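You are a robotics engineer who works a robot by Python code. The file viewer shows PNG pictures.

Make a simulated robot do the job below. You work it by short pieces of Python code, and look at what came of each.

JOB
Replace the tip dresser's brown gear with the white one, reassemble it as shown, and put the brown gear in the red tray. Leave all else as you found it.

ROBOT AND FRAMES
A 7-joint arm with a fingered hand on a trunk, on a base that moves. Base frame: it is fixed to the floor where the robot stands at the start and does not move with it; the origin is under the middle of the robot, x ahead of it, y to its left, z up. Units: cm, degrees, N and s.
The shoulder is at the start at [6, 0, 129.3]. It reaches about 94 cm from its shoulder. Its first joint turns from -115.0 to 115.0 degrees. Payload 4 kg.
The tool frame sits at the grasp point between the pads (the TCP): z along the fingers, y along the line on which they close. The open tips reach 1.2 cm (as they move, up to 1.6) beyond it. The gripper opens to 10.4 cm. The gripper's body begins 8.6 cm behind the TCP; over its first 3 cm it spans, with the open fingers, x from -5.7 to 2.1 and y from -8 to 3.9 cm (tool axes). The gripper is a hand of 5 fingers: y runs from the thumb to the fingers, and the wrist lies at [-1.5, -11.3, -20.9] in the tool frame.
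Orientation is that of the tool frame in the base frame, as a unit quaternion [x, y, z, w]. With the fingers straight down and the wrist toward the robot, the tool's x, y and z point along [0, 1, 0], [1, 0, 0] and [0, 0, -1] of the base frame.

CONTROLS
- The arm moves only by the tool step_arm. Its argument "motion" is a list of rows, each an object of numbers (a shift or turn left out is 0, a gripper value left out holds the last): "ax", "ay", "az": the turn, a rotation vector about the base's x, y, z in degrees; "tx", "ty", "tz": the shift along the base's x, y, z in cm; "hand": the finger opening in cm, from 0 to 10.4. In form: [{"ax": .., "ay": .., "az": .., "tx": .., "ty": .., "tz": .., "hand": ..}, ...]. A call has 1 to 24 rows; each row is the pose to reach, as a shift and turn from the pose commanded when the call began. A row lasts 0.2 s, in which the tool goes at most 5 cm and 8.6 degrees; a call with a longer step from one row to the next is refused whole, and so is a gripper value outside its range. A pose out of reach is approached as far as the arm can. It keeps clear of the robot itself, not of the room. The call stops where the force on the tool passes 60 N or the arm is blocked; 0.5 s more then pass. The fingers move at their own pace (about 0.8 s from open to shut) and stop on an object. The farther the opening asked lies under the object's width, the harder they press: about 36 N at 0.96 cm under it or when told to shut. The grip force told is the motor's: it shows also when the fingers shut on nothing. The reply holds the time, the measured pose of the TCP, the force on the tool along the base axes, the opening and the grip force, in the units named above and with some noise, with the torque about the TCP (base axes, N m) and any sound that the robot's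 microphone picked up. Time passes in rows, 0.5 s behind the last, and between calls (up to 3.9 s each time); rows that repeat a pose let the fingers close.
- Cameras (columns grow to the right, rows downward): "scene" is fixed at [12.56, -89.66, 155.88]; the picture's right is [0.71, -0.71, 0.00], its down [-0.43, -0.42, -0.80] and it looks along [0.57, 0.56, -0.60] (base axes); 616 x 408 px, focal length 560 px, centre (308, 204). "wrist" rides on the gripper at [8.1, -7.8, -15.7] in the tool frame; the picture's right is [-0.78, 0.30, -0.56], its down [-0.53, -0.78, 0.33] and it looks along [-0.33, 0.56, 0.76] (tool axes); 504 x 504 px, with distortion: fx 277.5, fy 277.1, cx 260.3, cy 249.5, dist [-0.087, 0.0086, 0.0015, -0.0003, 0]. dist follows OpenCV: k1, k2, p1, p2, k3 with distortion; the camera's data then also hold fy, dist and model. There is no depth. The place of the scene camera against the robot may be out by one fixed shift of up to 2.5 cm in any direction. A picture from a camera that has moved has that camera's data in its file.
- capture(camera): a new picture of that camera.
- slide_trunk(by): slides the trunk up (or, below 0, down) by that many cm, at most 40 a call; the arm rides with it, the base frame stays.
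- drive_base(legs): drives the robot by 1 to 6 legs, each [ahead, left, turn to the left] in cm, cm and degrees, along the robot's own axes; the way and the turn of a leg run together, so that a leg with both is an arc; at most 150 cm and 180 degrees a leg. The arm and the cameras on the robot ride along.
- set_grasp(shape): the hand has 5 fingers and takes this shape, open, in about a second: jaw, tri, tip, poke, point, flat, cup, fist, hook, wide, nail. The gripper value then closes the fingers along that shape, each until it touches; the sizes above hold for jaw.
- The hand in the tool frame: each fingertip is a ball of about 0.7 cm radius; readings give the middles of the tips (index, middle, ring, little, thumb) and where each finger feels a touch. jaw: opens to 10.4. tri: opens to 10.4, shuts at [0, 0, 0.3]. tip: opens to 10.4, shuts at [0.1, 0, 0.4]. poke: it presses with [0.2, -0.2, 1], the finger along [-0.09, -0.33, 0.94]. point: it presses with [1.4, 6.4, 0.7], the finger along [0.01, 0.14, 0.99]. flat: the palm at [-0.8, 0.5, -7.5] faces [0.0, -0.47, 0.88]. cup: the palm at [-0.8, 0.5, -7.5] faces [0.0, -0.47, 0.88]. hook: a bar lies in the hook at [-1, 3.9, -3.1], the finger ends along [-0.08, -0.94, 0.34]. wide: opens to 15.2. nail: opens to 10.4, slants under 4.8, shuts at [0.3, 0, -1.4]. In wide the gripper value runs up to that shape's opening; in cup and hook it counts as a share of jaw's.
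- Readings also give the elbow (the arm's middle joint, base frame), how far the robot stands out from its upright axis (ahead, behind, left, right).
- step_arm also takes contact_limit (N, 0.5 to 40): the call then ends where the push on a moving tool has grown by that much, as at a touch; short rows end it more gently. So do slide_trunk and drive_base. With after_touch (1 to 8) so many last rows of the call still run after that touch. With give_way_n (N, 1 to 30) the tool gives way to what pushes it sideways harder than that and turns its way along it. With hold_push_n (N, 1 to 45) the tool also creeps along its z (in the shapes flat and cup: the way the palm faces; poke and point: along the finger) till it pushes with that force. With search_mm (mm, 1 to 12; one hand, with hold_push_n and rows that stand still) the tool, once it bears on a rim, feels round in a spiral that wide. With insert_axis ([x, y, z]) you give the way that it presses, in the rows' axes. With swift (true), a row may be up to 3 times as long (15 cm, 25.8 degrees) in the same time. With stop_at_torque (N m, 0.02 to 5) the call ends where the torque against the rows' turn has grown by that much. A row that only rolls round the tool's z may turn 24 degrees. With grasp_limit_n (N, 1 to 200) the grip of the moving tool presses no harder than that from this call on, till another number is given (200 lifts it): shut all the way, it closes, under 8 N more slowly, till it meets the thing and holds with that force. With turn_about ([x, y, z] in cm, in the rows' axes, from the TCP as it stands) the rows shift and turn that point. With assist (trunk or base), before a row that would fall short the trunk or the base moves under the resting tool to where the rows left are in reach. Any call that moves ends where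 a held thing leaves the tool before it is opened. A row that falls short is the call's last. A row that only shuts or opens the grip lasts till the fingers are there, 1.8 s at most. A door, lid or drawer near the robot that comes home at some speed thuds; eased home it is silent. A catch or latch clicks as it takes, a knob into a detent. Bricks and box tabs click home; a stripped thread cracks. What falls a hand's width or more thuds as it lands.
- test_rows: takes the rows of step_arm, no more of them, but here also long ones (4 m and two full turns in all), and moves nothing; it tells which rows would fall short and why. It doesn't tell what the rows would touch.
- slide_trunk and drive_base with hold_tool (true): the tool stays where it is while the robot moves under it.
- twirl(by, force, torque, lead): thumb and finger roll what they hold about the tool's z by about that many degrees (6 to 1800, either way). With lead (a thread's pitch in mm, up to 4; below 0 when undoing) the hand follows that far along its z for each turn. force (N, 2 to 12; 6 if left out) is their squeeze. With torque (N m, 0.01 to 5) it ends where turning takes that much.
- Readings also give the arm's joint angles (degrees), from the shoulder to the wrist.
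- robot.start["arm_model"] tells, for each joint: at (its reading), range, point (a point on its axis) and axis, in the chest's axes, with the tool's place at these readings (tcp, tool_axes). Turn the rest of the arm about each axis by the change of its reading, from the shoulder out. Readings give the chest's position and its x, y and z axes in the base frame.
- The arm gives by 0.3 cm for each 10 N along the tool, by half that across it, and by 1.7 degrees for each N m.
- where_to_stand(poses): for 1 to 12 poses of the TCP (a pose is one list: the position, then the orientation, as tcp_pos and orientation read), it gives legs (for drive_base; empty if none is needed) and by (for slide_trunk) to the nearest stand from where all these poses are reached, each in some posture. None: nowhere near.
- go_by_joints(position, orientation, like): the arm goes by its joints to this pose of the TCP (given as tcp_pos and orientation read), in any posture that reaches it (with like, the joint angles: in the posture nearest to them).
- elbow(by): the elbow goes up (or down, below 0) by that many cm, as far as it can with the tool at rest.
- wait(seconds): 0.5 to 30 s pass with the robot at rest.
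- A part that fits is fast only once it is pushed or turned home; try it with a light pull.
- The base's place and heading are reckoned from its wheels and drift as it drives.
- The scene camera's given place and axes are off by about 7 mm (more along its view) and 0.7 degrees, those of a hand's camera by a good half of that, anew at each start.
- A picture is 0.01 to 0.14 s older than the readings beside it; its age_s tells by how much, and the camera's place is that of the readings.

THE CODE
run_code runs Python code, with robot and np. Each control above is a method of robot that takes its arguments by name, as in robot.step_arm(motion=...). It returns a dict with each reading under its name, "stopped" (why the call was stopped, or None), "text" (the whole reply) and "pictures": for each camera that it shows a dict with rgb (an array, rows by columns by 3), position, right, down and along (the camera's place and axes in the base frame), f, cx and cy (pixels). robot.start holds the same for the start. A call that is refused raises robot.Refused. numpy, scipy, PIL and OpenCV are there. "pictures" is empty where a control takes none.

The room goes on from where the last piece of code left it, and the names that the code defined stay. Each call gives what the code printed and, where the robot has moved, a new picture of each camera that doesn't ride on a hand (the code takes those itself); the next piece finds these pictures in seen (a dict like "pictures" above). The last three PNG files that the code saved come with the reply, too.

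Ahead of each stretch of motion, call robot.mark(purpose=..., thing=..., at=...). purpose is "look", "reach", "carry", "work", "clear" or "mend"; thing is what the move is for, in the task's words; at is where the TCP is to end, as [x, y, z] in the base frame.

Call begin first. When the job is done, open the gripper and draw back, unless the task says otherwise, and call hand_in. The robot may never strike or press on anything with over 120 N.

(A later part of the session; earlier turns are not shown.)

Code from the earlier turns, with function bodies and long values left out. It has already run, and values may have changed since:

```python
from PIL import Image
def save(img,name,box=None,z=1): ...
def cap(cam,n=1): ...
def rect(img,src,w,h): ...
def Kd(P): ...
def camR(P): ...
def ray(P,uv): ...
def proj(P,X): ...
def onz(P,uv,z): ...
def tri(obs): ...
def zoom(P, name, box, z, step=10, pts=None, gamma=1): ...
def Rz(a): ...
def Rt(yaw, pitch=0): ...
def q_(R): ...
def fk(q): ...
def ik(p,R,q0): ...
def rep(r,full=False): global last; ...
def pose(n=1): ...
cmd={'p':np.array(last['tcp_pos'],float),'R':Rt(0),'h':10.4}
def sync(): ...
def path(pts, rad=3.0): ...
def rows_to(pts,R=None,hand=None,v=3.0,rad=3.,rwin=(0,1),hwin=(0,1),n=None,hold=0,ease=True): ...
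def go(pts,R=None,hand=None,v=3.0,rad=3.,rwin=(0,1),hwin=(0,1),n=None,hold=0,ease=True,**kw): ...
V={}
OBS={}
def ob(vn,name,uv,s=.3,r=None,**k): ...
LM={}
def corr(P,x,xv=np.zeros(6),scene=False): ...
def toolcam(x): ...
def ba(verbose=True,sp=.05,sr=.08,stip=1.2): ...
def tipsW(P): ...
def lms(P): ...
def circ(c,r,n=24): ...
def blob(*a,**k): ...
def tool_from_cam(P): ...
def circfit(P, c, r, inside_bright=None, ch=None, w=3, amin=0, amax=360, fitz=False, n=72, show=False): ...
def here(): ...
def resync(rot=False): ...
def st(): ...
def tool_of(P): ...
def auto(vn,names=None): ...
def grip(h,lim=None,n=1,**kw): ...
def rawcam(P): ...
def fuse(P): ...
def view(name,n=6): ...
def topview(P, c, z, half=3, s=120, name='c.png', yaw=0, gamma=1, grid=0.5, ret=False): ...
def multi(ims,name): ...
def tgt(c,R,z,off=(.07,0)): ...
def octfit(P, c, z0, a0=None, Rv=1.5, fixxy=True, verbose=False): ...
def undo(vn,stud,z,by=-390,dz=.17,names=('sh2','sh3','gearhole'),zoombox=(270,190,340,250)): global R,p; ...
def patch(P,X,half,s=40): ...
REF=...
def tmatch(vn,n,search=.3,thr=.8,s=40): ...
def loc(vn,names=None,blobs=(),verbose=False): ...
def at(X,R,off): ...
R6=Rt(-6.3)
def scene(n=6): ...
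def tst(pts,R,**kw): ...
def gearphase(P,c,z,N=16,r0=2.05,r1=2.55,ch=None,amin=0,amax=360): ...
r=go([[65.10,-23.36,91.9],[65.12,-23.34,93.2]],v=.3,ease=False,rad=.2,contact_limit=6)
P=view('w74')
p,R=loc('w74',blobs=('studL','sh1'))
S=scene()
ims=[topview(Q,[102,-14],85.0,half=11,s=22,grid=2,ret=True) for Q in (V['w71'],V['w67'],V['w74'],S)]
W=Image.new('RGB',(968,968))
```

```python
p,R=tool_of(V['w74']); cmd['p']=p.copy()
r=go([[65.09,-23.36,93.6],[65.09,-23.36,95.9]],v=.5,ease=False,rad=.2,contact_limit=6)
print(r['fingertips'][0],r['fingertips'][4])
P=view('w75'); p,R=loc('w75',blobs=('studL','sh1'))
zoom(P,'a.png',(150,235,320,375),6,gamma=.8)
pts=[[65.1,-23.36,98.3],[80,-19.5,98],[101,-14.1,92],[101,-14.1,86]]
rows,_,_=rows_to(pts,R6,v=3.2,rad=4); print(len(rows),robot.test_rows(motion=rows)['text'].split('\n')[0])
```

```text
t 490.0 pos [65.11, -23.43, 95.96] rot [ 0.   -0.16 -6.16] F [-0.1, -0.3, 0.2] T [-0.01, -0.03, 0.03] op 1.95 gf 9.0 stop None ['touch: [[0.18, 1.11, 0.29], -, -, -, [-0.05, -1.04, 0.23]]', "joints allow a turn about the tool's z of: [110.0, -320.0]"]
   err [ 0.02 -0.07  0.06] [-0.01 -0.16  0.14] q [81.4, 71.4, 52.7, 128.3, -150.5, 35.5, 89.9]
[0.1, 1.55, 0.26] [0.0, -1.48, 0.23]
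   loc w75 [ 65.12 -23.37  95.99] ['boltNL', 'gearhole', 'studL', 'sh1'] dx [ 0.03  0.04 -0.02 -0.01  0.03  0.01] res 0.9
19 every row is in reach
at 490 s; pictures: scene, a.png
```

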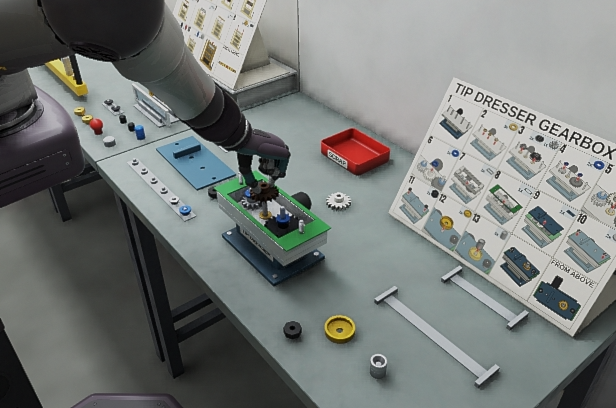

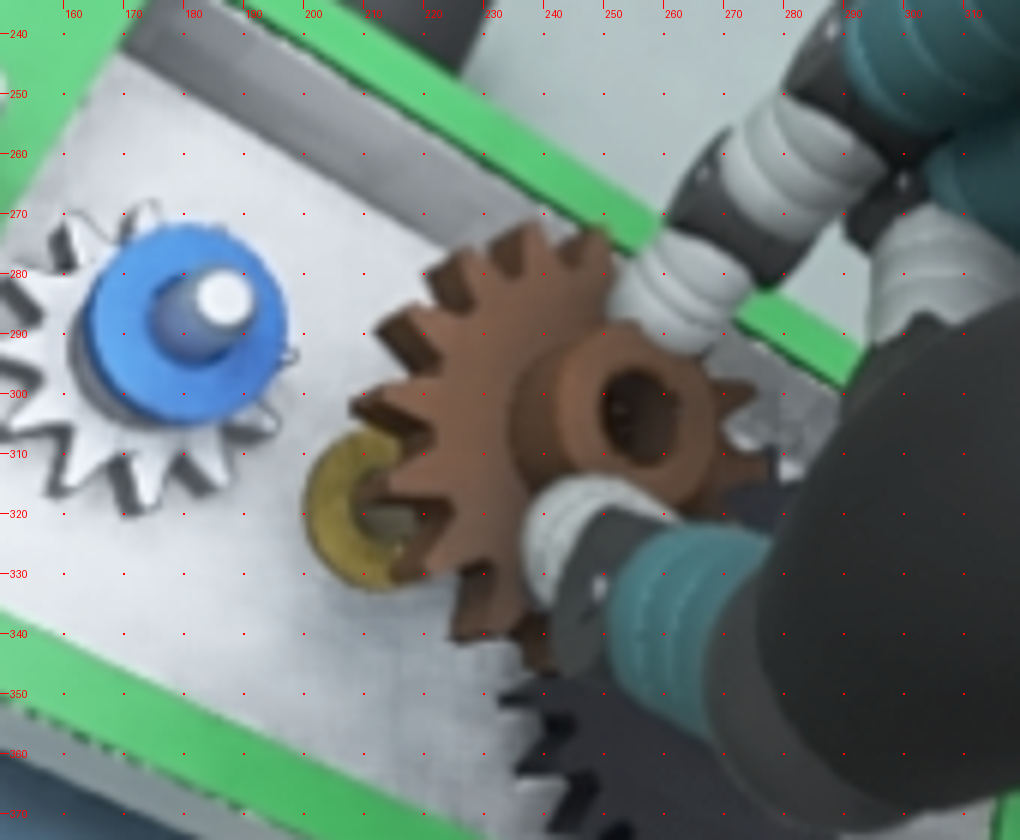

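```python
cmd['p']=p.copy()
robot.mark(purpose='carry',thing='brown gear',at=[101,-14.1,84.7])
pts=[[65.1,-23.36,98.3],[80,-19.5,98],[101,-14.1,92],[101,-14.1,86]]
r=go(pts,R6,v=2.8,rad=4)
print(r['fingertips'][0],r['fingertips'][4])
P=view('w76')
Image.fromarray(P['rgb']).resize((1008,1008),Image.BICUBIC).save('a.png')
S=scene(); zoom(S,'b.png',(280,80,420,220),7)
```

```text
t 495.2 pos [100.9, -14.17, 85.93] rot [ 0.   -0.16 -6.16] F [0.0, 0.0, -0.1] T [0.01, -0.02, 0.0] op 1.94 gf 8.9 stop None ['touch: [[0.08, 1.21, 0.37], -, -, -, [-0.06, -0.92, 0.33]]', "joints allow a turn about the tool's z of: [60.0, 0.0]"]
   err [-0.1  -0.07 -0.07] [-0.01 -0.16  0.14] q [24.2, 94.1, 49.1, 48.4, -96.5, 26.6, 49.8]
[0.1, 1.55, 0.26] [0.0, -1.48, 0.23]
at 495 s; pictures: scene, a.png, b.png
```

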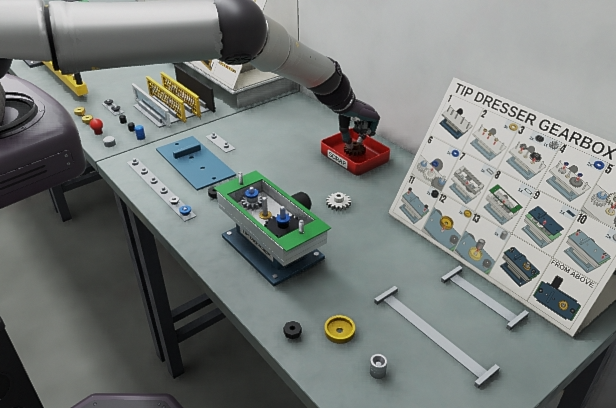

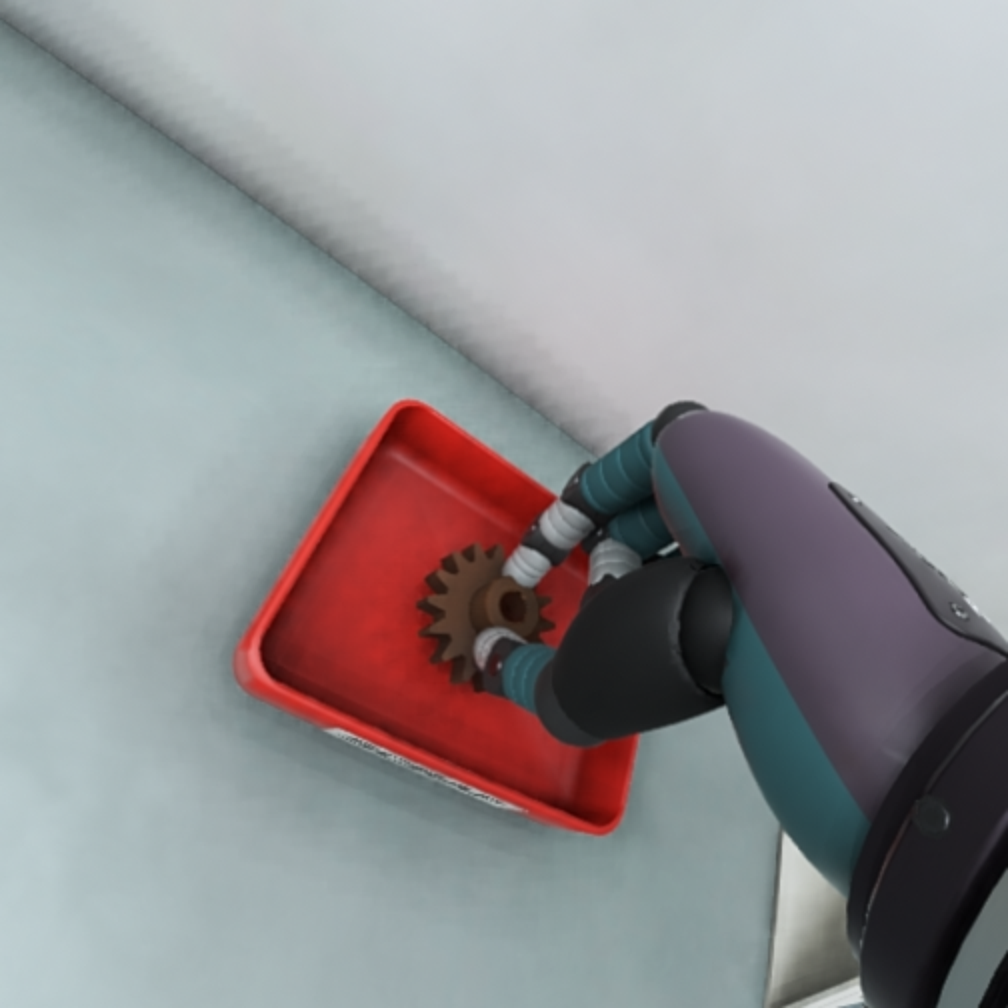

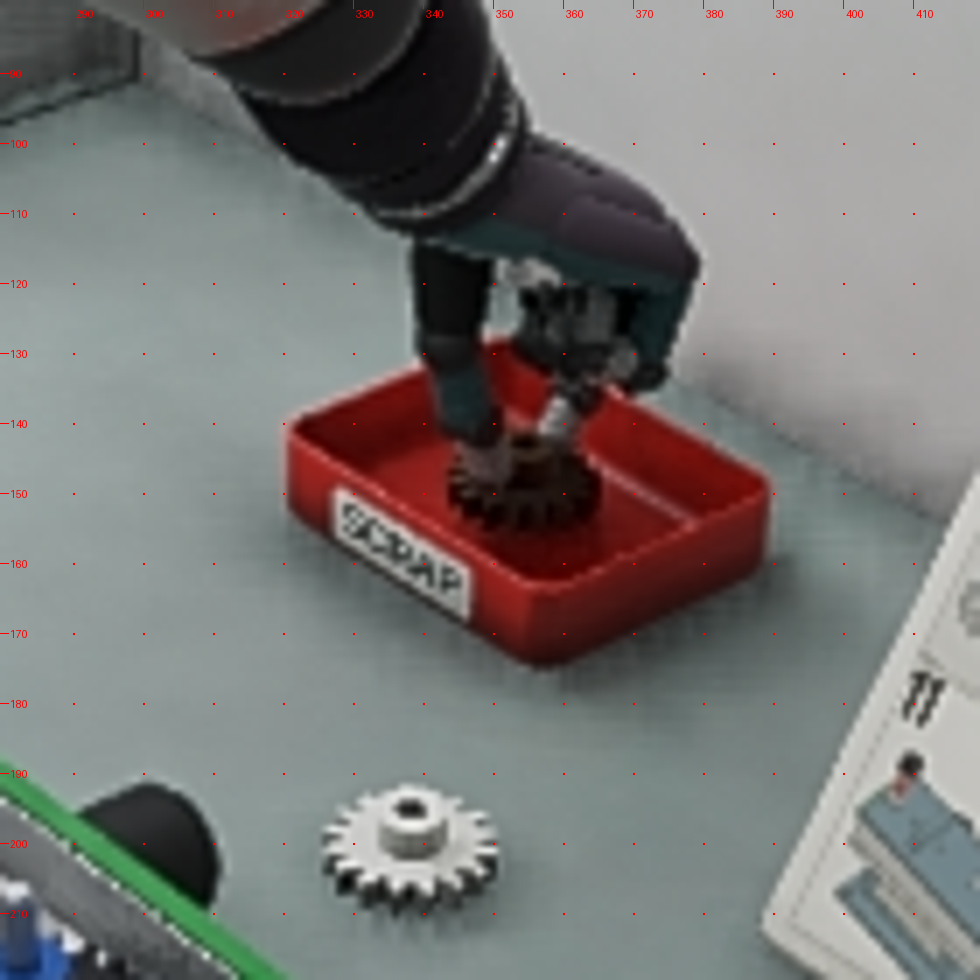

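```python
r=go([101,-14.1,84.2],v=.35,ease=False,contact_limit=2.0)
cmd['p']=np.array(r['tcp_pos'])
if r['stopped']:
    robot.mark(purpose='clear',thing='brown gear',at=[float(x) for x in r['tcp_pos']])
    r=grip(3.2)
P=view('w77'); zoom(P,'a.png',(110,190,330,420),4.5)
for v in ('w8','w53','w55','w71','w72','w74','w75'):
    print(v,gearphase(V[v],LM['gearhole'],83.15,amin=0,amax=360),gearphase(V[v],LM['gearhole'],83.15,amin=-45,amax=45),gearphase(V[v],LM['gearhole'],83.15,amin=135,amax=225))
```

```text
t 497.1 pos [100.96, -14.08, 84.53] rot [ 0.   -0.16 -6.16] F [-0.2, 0.4, 1.5] T [0.04, 0.01, -0.01] op 1.93 gf 8.9 stop stopped in row 6: the force on the tool changed by as much as was asked; the commanded pose now lies on the row's line, as far along as the tool got ['touch: [[0.04, 1.1, 0.21], -, -, -, [-0.07, -0.81, 0.3]]', "joints allow a turn about the tool's z of: [60.0, 0.0]", "stopped in row 6: the force on the tool changed by as much as was asked; the commanded pose now lies on the row's line, as far along as the tool got"]
   err [-0.04  0.02  0.33] [-0.01 -0.16  0.14] q [23.4, 95.7, 48.4, 46.5, -96.2, 25.6, 49.6]
t 498.6 pos [100.93, -14.1, 84.55] rot [-0.08 -0.24 -6.16] F [-0.2, -0.2, 0.6] T [0.0, 0.0, 0.02] op 3.08 gf 0.0 stop None ['mean force: [0.13, -0.14, 0.66]', 'touch: [[-0.13, 2.51, 1.21], -, -, -, -]', "joints allow a turn about the tool's z of: [60.0, 0.0]"]
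   tips [[0.04, 2.27, 0.52], [0.0, -2.38, 0.3]]
w8 (9.06, 25.59) (8.48, 15.7) (9.2, 33.28)
w53 (9.58, 19.1) (6.69, 9.16) (11.02, 32.4)
w55 (9.56, 20.06) (8.01, 9.39) (10.03, 34.1)
w71 (8.99, 16.64) (9.84, 7.07) (8.51, 24.63)
w72 (8.93, 15.15) (10.18, 5.76) (8.26, 22.44)
w74 (8.81, 17.12) (9.51, 6.75) (8.24, 25.17)
w75 (8.91, 17.47) (9.71, 8.57) (8.47, 24.48)
at 499 s; pictures: scene, a.png
```

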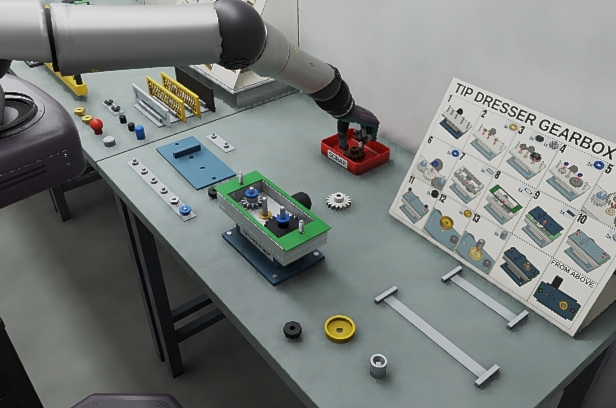

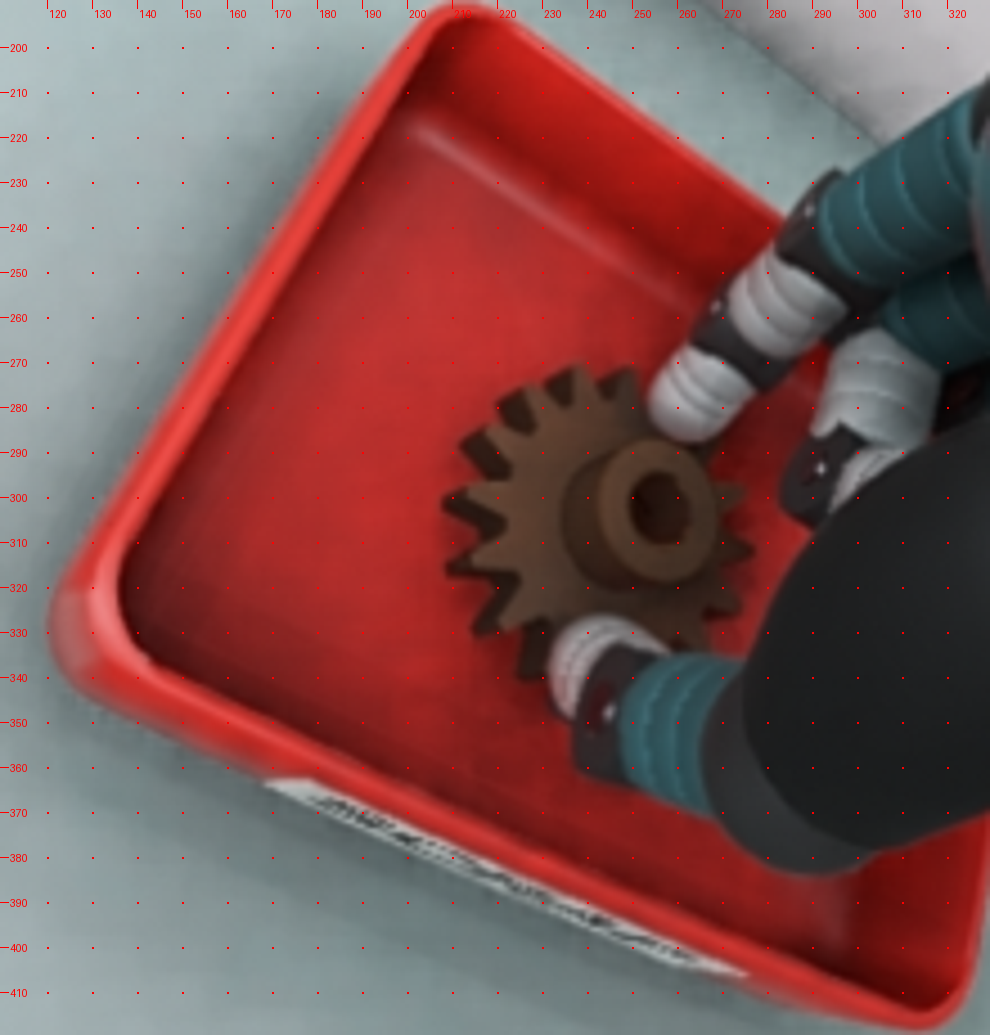

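```python
Rw=Rt(-3)
t=tgt(LM['gearhole'],Rw,86.4,(.05,0))
robot.mark(purpose='reach',thing='white gear',at=[float(t[0]),float(t[1]),84.2])
cmd['p']=np.array([100.95,-14.1,84.55])
pts=[[100.95,-14.1,90],[t[0],t[1],90],t]
rows,_,_=rows_to(pts,Rw,v=3,rad=3,rwin=(.3,.8)); print(len(rows),robot.test_rows(motion=rows)['text'].split('\n')[0])
r=go(pts,Rw,v=3,rad=3,rwin=(.3,.8))
print(r['fingertips'][0],r['fingertips'][4])
P=view('w78'); p,R=tool_of(P); print(p)
Image.fromarray(P['rgb']).resize((1008,1008),Image.BICUBIC).save('a.png')
topview(P,LM['gearhole'],83.15,half=4,s=110,name='b.png',gamma=2)
```

```text
12 every row is in reach
t 501.7 pos [84.45, -24.27, 86.44] rot [-0.32 -0.16 -2.75] F [-0.1, 0.1, -0.3] T [-0.02, 0.02, -0.05] op 3.49 gf 0.0 stop None ["joints allow a turn about the tool's z of: [160.0, -120.0]"]
   err [-0.12 -0.02  0.04] [-0.33 -0.15  0.25] q [53.0, 85.3, 46.2, 86.5, -134.2, 22.6, 76.8]
[0.04, 2.28, 0.43] [0.0, -2.38, 0.3]
[ 84.42 -24.22  86.45]
at 502 s; pictures: scene, a.png, b.png
```

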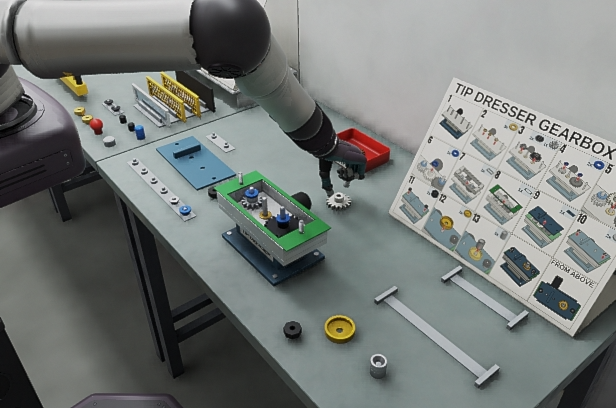

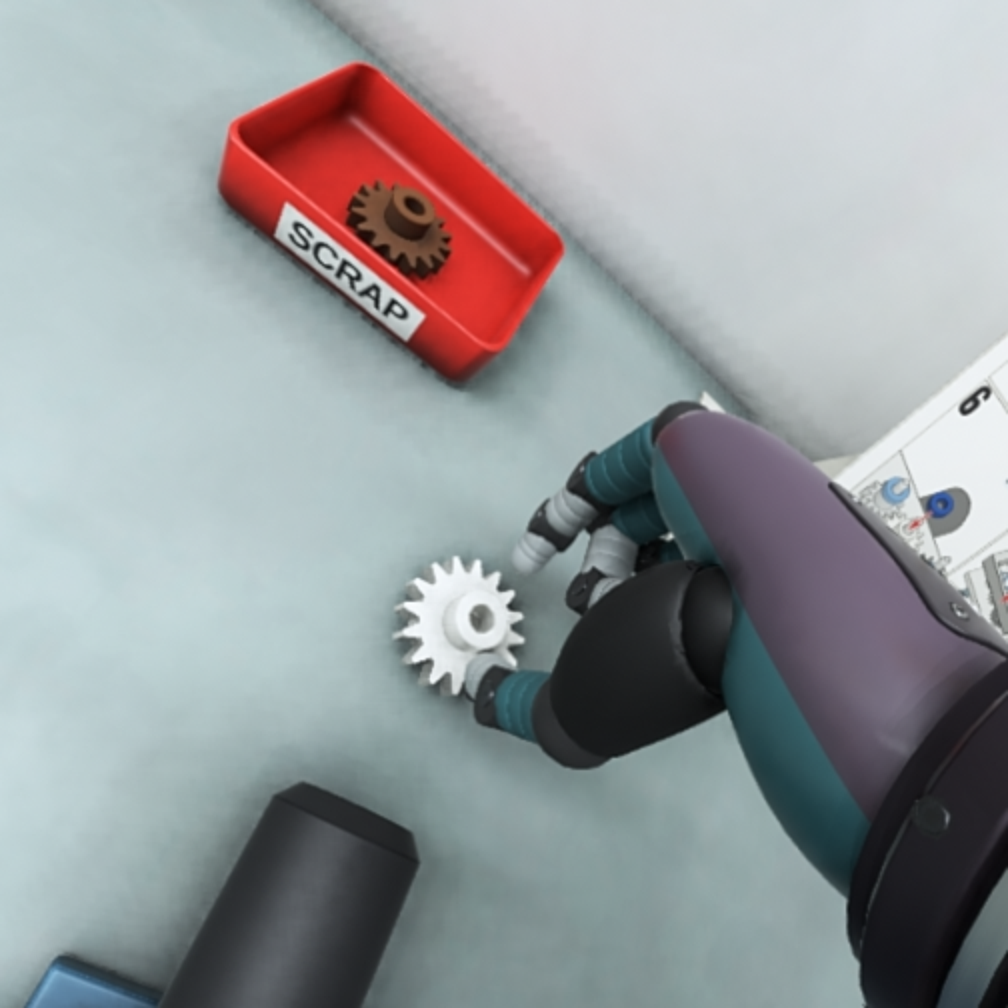

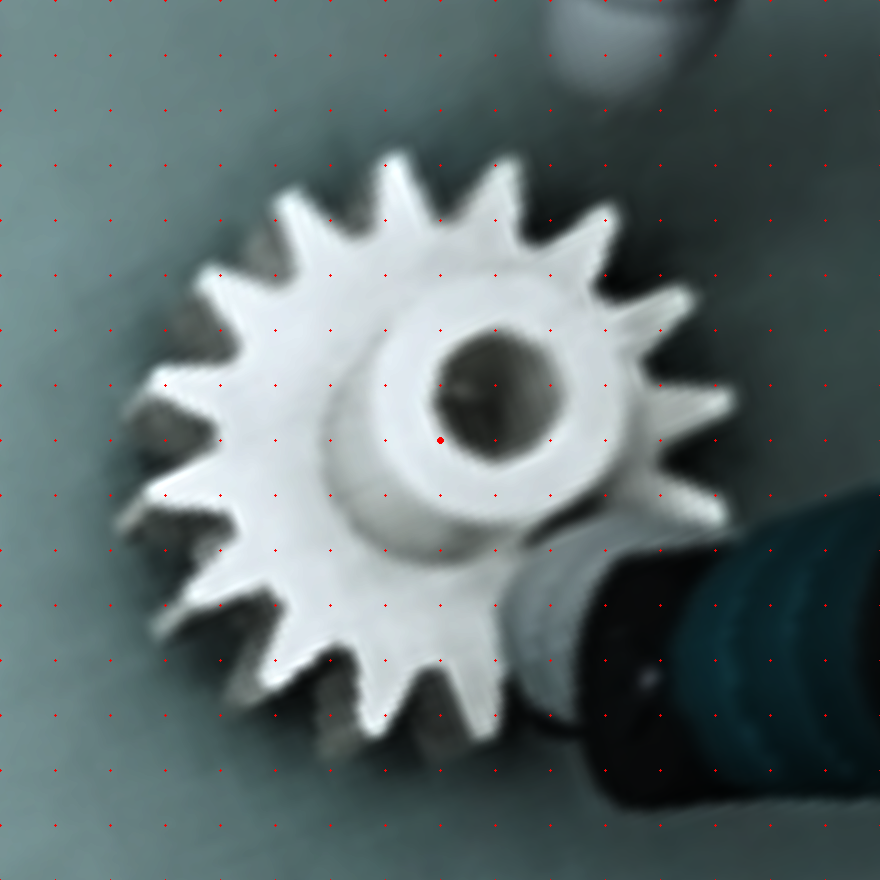

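```python
P=V['w78']; p,R=tool_of(P)
o=circfit(P,[84.55,-24.2,84.21],.55,False,w=2); print(o)
o2=circfit(P,[84.55,-24.2,83.15],1.07,None,w=1.5,amin=80,amax=190); print(o2)
c=o[0]; cmd['p']=p.copy()
t=tgt(c,Rw,84.12,(.06,0))
r=go([[t[0]-.03,t[1],85.4],[t[0]-.05,t[1],84.8]],v=1.0,rad=.5,ease=False,hand=2.7)
r=go([t[0]-.05,t[1],t[2]],v=.2,ease=False,contact_limit=1.5)
print(r['fingertips'][0],r['fingertips'][4])
P=view('w79'); p,R=tool_of(P)
o=circfit(P,[84.55,-24.2,84.21],.55,False,w=2); print(p,o,R.T@(o[0]-p))
zoom(P,'a.png',(170,235,320,355),7,gamma=1.5)
```

```text
(array([ 84.54, -24.23,  84.21]), 0.533, 0.008, 72)
(array([ 84.5 , -24.18,  83.15]), 1.077, 0.007, 72)
t 502.7 pos [84.59, -24.37, 84.75] rot [-0.24 -0.08 -2.68] F [-0.8, -0.1, 0.1] T [-0.02, -0.05, 0.04] op 2.56 gf 0.1 stop None ["joints allow a turn about the tool's z of: [160.0, -120.0]"]
   err [ 0.1  -0.08 -0.05] [-0.25 -0.07  0.32] q [52.7, 87.9, 46.2, 84.4, -136.0, 22.4, 76.8]
t 504.4 pos [84.59, -24.37, 84.19] rot [-0.24 -0.08 -2.75] F [0.4, -0.1, -0.1] T [0.02, 0.01, 0.03] op 2.9 gf 0.0 stop stopped in row 4: the force on the tool changed by as much as was asked; the commanded pose now lies on the row's line, as far along as the tool got ["joints allow a turn about the tool's z of: [150.0, -110.0]", "stopped in row 4: the force on the tool changed by as much as was asked; the commanded pose now lies on the row's line, as far along as the tool got"]
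   err [ 0.1  -0.08  0.07] [-0.25 -0.07  0.25] q [52.8, 88.8, 46.3, 83.9, -136.7, 22.5, 76.9]
[0.03, 1.98, 0.41] [0.02, -2.09, 0.24]
[ 84.65 -24.37  84.18] (array([ 84.64, -24.24,  84.21]), 0.531, 0.014, 72) [ 0.13 -0.01 -0.03]
at 504 s; pictures: scene, a.png
```

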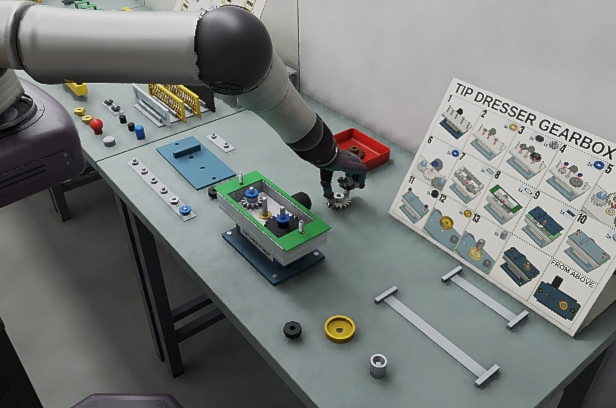

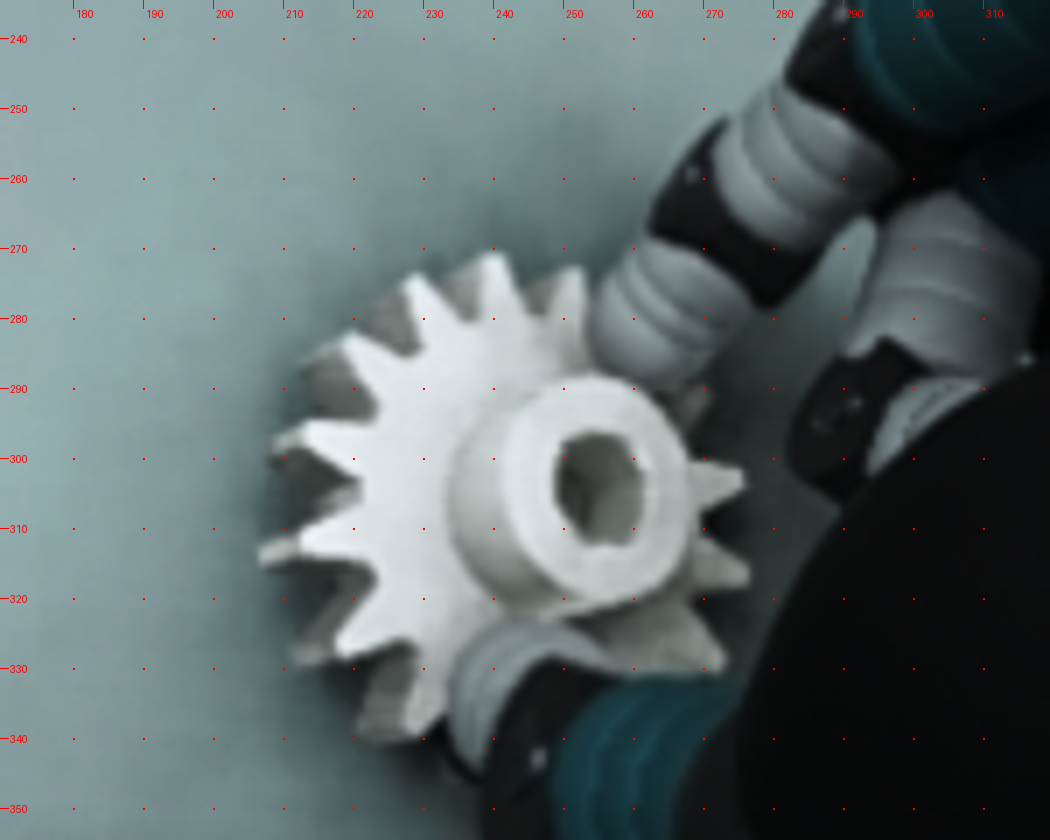

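```python
cmd['p']=p.copy()
r=go([p[0]-.02,p[1]+.07,p[2]],n=1,hand=1.0,grasp_limit_n=10,hold=3)
print(r['fingertips'][0],r['fingertips'][4])
P=view('w80'); p,R=tool_of(P)
o=circfit(P,[84.6,-24.2,84.21],.53,False,w=2); print(p,o,R.T@(o[0]-p))
print(gearphase(P,o[0],83.15,amin=0,amax=135))
zoom(P,'a.png',(170,235,320,355),7,gamma=1.5)
```

```text
t 506.2 pos [84.6, -24.37, 84.21] rot [-0.32 -0.16 -2.75] F [-1.0, 0.1, -0.2] T [-0.03, 0.0, -0.02] op 1.72 gf 9.3 stop None ['mean force: [-0.27, 0.05, 0.13]', 'touch: [[0.12, 1.16, 0.42], -, -, -, [-0.06, -1.03, 0.27]]', "joints allow a turn about the tool's z of: [150.0, -110.0]"]
   err [-0.03 -0.07  0.03] [-0.33 -0.15  0.25] q [52.8, 88.8, 46.3, 83.9, -136.7, 22.5, 76.9]
[0.17, 1.46, 0.39] [0.0, -1.56, 0.24]
[ 84.66 -24.37  84.2 ] (array([ 84.67, -24.25,  84.21]), 0.534, 0.008, 72) [ 0.12  0.01 -0.01]
(-6.77, 24.0)
at 506 s; pictures: scene, a.png
```

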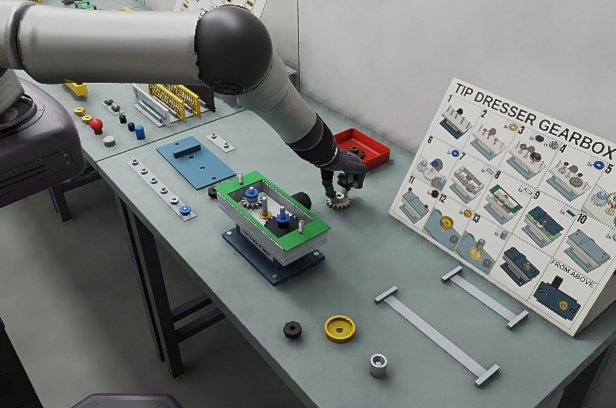

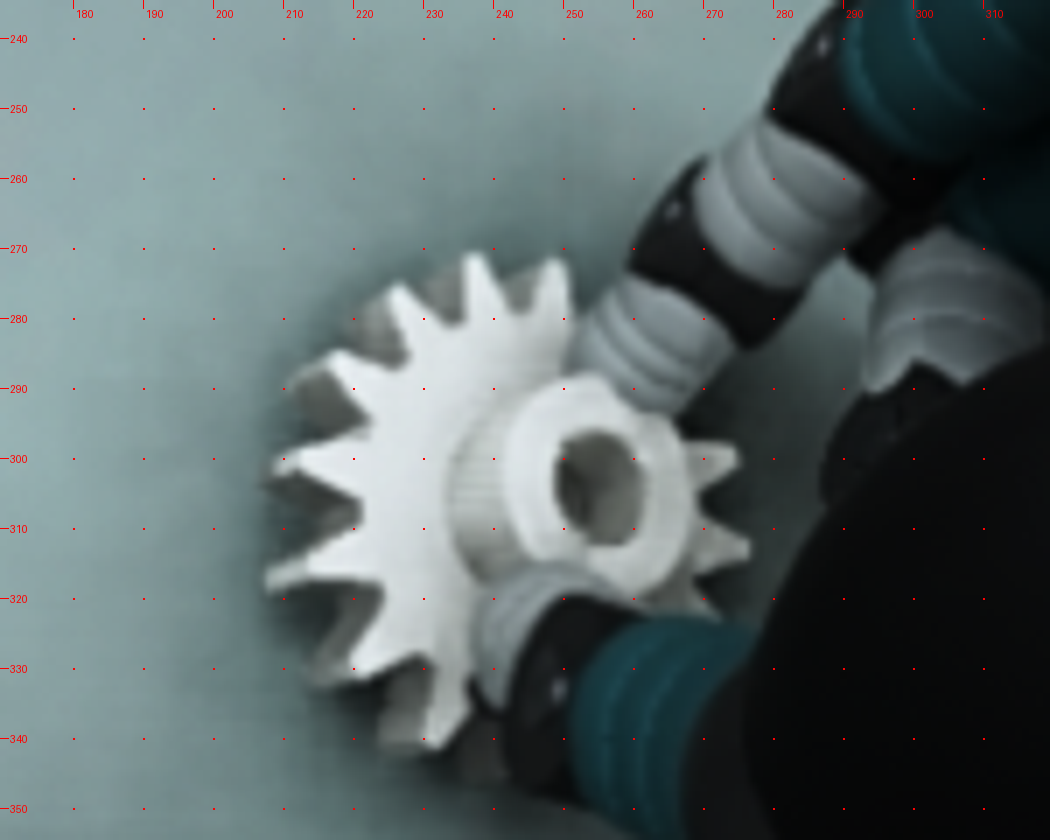

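```python
REF.pop('gearhole',None); GH=LM.pop('gearhole')
for k in [k for k in OBS if k[1]=='gearhole']: OBS.pop(k)
c=np.array([64.9,-24.8])
ims=[topview(V[v],c,90.25,half=9,s=55,ret=True,gamma=.6,grid=1).crop((0,220,990,770)) for v in ('w71','w75')]
W=Image.new('RGB',(990,1100))
for i,im in enumerate(ims): W.paste(im,(0,i*550))
W.save('a.png')
for v in ('w62','w65','w71','w72','w73','w74','w75'):
    P=V[v]
    print(v,[ (N,gearphase(P,LM['sh1'],90.3,N=N,r0=1.6,r1=2.0,amin=90,amax=240)) for N in (11,12,13)], gearphase(P,LM['sh2'],90.3,ch=[1,0,-1],amin=20,amax=155))
```

```text
w62 [(11, (10.38, 26.65)), (12, (-6.36, 25.88)), (13, (7.91, 12.72))] (5.31, 6.18)
w65 [(11, (11.06, 29.16)), (12, (-5.97, 30.53)), (13, (7.84, 16.88))] (5.61, 5.64)
w71 [(11, (10.62, 29.47)), (12, (-6.26, 29.92)), (13, (7.7, 15.44))] (5.27, 6.77)
w72 [(11, (11.04, 30.06)), (12, (-6.25, 33.67)), (13, (7.07, 21.01))] (5.21, 4.53)
w73 [(11, (10.01, 29.83)), (12, (-7.08, 35.84)), (13, (6.36, 24.3))] (9.17, 5.03)
w74 [(11, (8.32, 28.36)), (12, (-8.78, 34.89)), (13, (4.54, 24.79))] (-10.23, 0.83)
w75 [(11, (8.5, 26.63)), (12, (-8.44, 30.23)), (13, (5.21, 19.43))] (3.06, 0.53)
at 506 s; pictures: a.png
```

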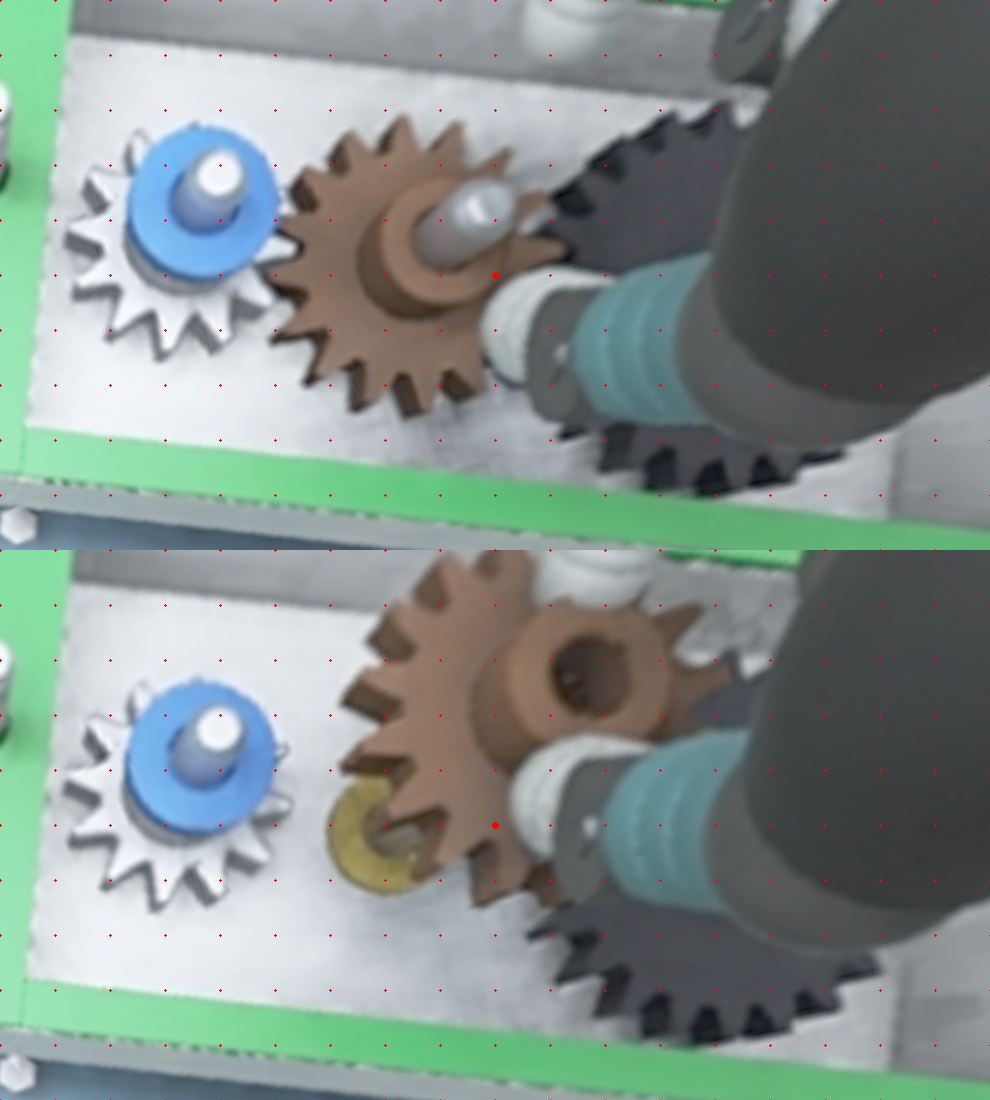

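```python
p,R=tool_of(V['w80']); cmd['p']=p.copy()
Rg=Rt(-11.3); GO=np.array([.12,.01,0])
t=at([65.11,-23.3,95.9],Rg,GO)
robot.mark(purpose='carry',thing='white gear',at=[float(t[0]),float(t[1]),91.45])
pts=[[84.65,-24.35,88],[81,-24.2,97],[t[0]+3,t[1],98],[t[0],t[1],97.6],t]
rows,_,_=rows_to(pts,Rg,v=2.4,rad=4,rwin=(.2,.8)); print(len(rows),robot.test_rows(motion=rows)['text'].split('\n')[0])
r=go(pts,Rg,v=2.4,rad=4,rwin=(.2,.8))
print(r['fingertips'][0],r['fingertips'][4])
P=view('w81'); p,R=loc('w81',blobs=('studL','sh1'))
o=circfit(P,p+R@np.array([.12,.01,-.01]),.53,False,w=2); print(p,o,R.T@(o[0]-p))
zoom(P,'a.png',(150,235,320,375),6,gamma=1.3)
S=scene(); zoom(S,'b.png',(220,150,320,240),10)
```

```text
17 every row is in reach
t 510.8 pos [65.02, -23.3, 95.87] rot [ -0.57  -0.08 -11.28] F [0.1, -0.2, 0.1] T [-0.02, 0.0, -0.04] op 1.71 gf 9.6 stop None ['touch: [[0.08, 1.17, 0.41], -, -, -, [-0.01, -1.04, 0.27]]', "joints allow a turn about the tool's z of: [110.0, -330.0]"]
   err [-0.06  0.12 -0.03] [-0.57 -0.02  0.02] q [80.6, 72.9, 53.4, 129.3, -150.5, 41.6, 93.8]
[0.17, 1.46, 0.39] [0.06, -1.56, 0.33]
   loc w81 [ 65.03 -23.32  95.88] ['studL', 'sh1'] dx [-0.01 -0.04  0.    0.02 -0.    0.01] res 0.1
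[ 65.03 -23.32  95.88] (array([ 65.1 , -23.16,  95.89]), 0.532, 0.008, 72) [ 0.17  0.04 -0.01]
at 511 s; pictures: scene, a.png, b.png
```

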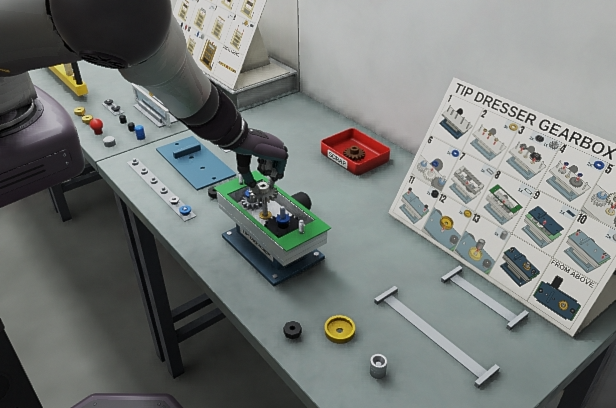

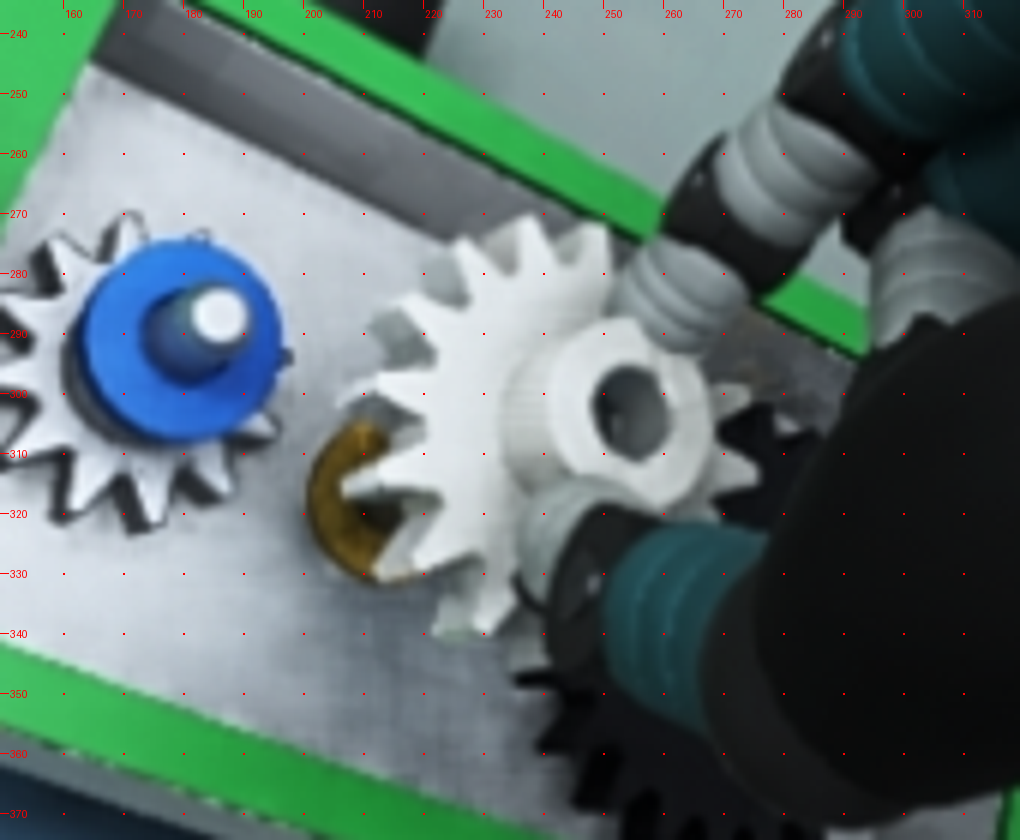

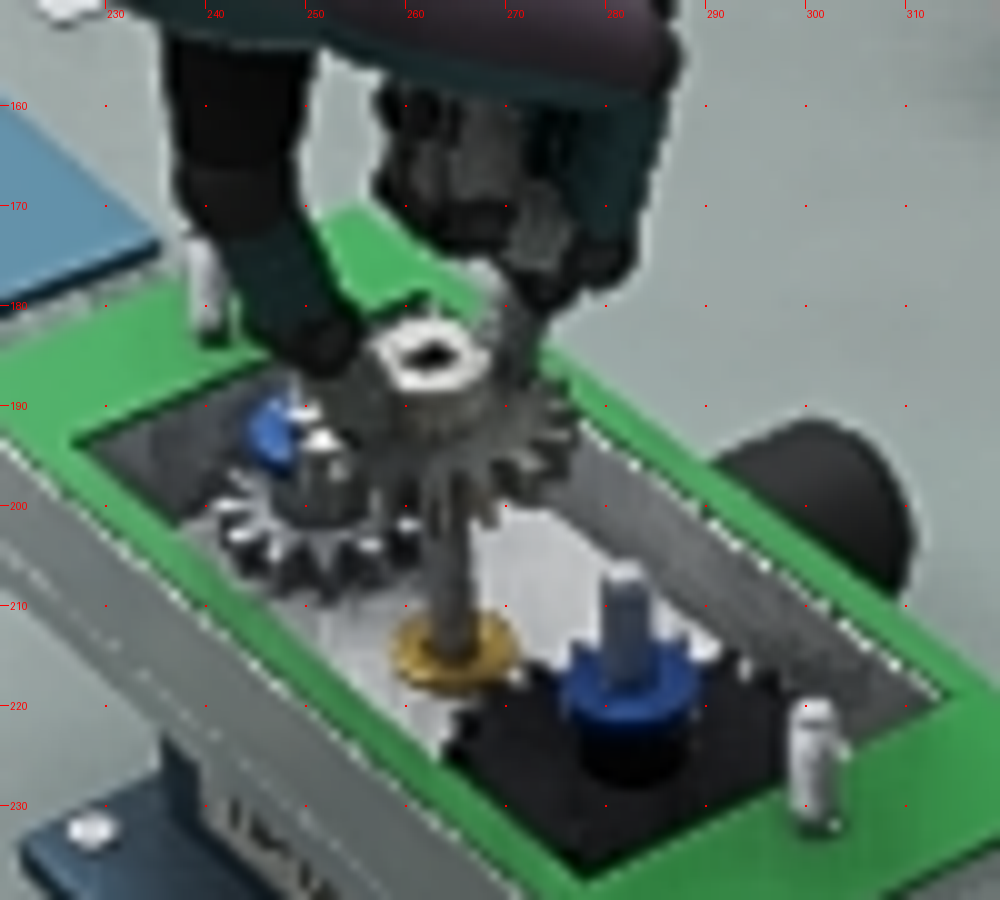

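```python
cmd['p']=p.copy()
t=np.array([p[0]+.01,p[1]-.15,92.9])
r=go([[t[0],t[1],95.55],[t[0],t[1],94.6]],v=.25,rad=.15,ease=False,contact_limit=2.5)
if not r['stopped']:
    r=go(t,v=.5,ease=False,contact_limit=3)
print(r['fingertips'][0],r['fingertips'][4])
P=view('w82'); p,R=loc('w82',blobs=('studL','sh1'))
o=circfit(P,p+R@np.array([.16,.04,-.01]),.53,False,w=2); print(p,o,R.T@(o[0]-p))
print(gearphase(P,o[0],o[0][2]-1.06,amin=0,amax=135))
zoom(P,'a.png',(170,235,320,355),7,gamma=1.3)
```

```text
t 512.5 pos [65.01, -23.43, 94.74] rot [ -0.41  -0.08 -11.28] F [0.6, -0.1, -0.6] T [0.03, 0.0, 0.01] op 1.71 gf 10.5 stop None ['touch: [[0.17, 1.01, 0.47], -, -, -, [0.01, -0.96, 0.33]]', "joints allow a turn about the tool's z of: [110.0, -330.0]"]
   err [-0.03  0.04  0.14] [-0.41 -0.04  0.02] q [80.5, 75.2, 52.3, 128.2, -152.6, 42.2, 93.8]
t 513.8 pos [64.98, -23.48, 93.0] rot [ -0.41  -0.08 -11.28] F [0.1, 0.1, 0.7] T [-0.05, -0.01, -0.01] op 1.71 gf 9.7 stop None ['touch: [[0.13, 1.12, 0.4], -, -, -, [0.02, -1.02, 0.27]]', "joints allow a turn about the tool's z of: [110.0, -320.0]"]
   err [-0.06 -0.01  0.1 ] [-0.41 -0.04  0.02] q [80.3, 78.4, 50.8, 126.9, -155.4, 43.0, 93.9]
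[0.17, 1.46, 0.39] [0.01, -1.52, 0.36]
   loc w82 [ 65.08 -23.46  93.01] ['sh1'] dx [ 0.02  0.02 -0.   -0.01  0.01 -0.01] res 0.1
[ 65.08 -23.46  93.01] (array([ 65.13, -23.32,  93.01]), 0.55, 0.014, 72) [ 0.14  0.02 -0.01]
(6.42, 27.58)
at 514 s; pictures: scene, a.png
```

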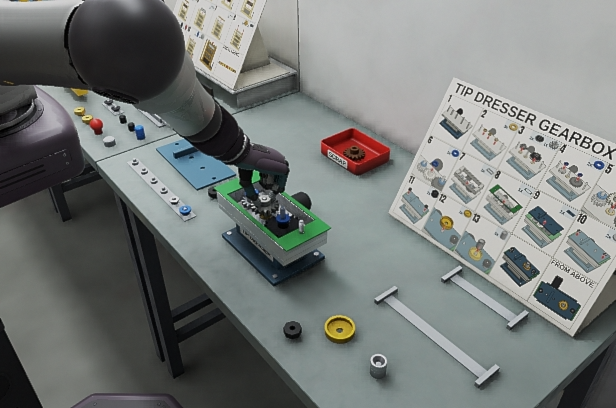

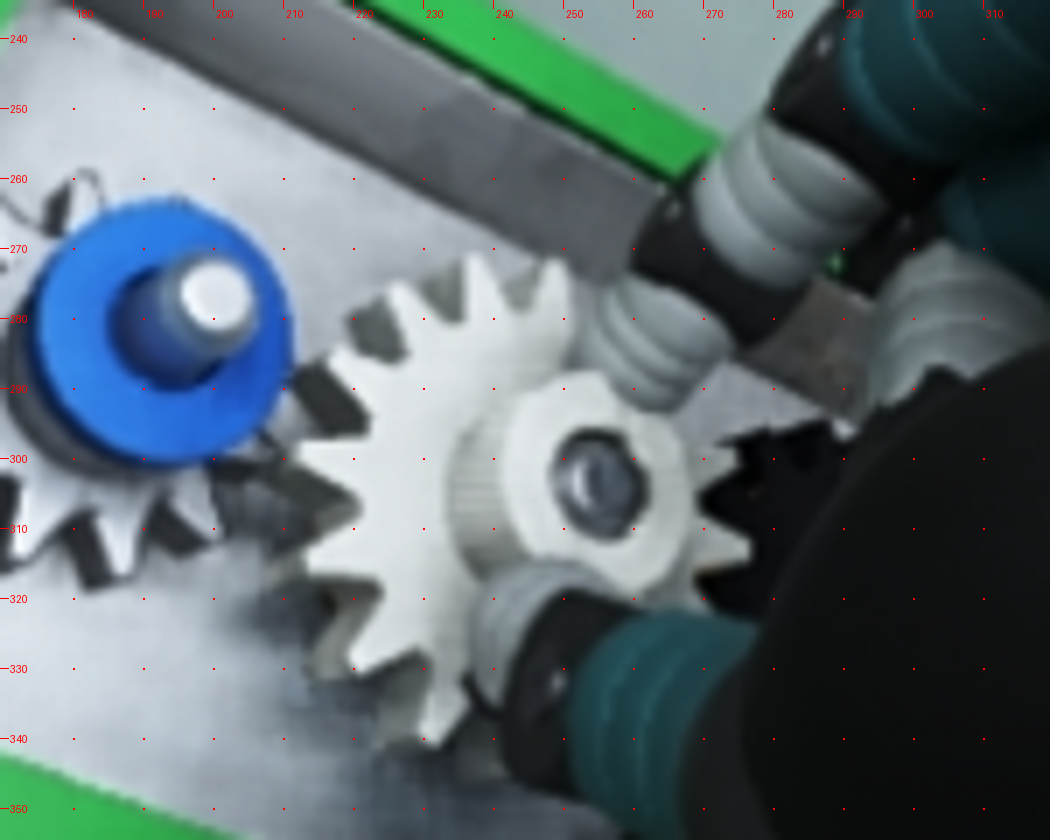

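```python
cmd['p']=p.copy()
r=go([p[0],p[1],91.1],Rt(-10.8),v=.25,ease=False,rwin=(0,.3),contact_limit=3)
print(r['fingertips'][0],r['fingertips'][4])
P=view('w83'); p,R=loc('w83',blobs=('studL','sh1'))
o=circfit(P,p+R@np.array([.16,.04,-.01]),.53,False,w=2,amin=20,amax=200); print(p,o,R.T@(o[0]-p))
print(gearphase(P,LM['sh2'],90.3,amin=0,amax=135))
zoom(P,'a.png',(170,235,320,355),7,gamma=1.1)
topview(P,LM['sh2'],90.35,half=5,s=100,name='b.png',gamma=.8)
```

```text
t 515.9 pos [65.13, -23.45, 91.59] rot [ -0.41  -0.08 -10.71] F [0.0, 0.3, 0.8] T [0.02, 0.02, 0.03] op 1.71 gf 9.5 stop stopped in row 8: the force on the tool changed by as much as was asked; the commanded pose now lies on the row's line, as far along as the tool got ['touch: [[0.14, 1.03, 0.38], -, -, -, [0.01, -0.94, 0.31]]', "joints allow a turn about the tool's z of: [110.0, -320.0]", "stopped in row 8: the force on the tool changed by as much as was asked; the commanded pose now lies on the row's line, as far along as the tool got"]
   err [0.05 0.01 0.49] [-0.41 -0.04  0.09] q [80.2, 81.1, 49.5, 125.5, -157.8, 43.1, 93.5]
[0.17, 1.46, 0.39] [0.01, -1.52, 0.36]
   loc w83 [ 65.05 -23.38  91.52] ['studL', 'sh1'] dx [-0.04  0.01 -0.04 -0.   -0.02 -0.  ] res 0.4
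[ 65.05 -23.38  91.52] (array([ 65.11, -23.31,  91.53]), 0.59, 0.013, 72) [ 0.08  0.04 -0.01]
(5.84, 24.9)
at 516 s; pictures: scene, a.png, b.png
```

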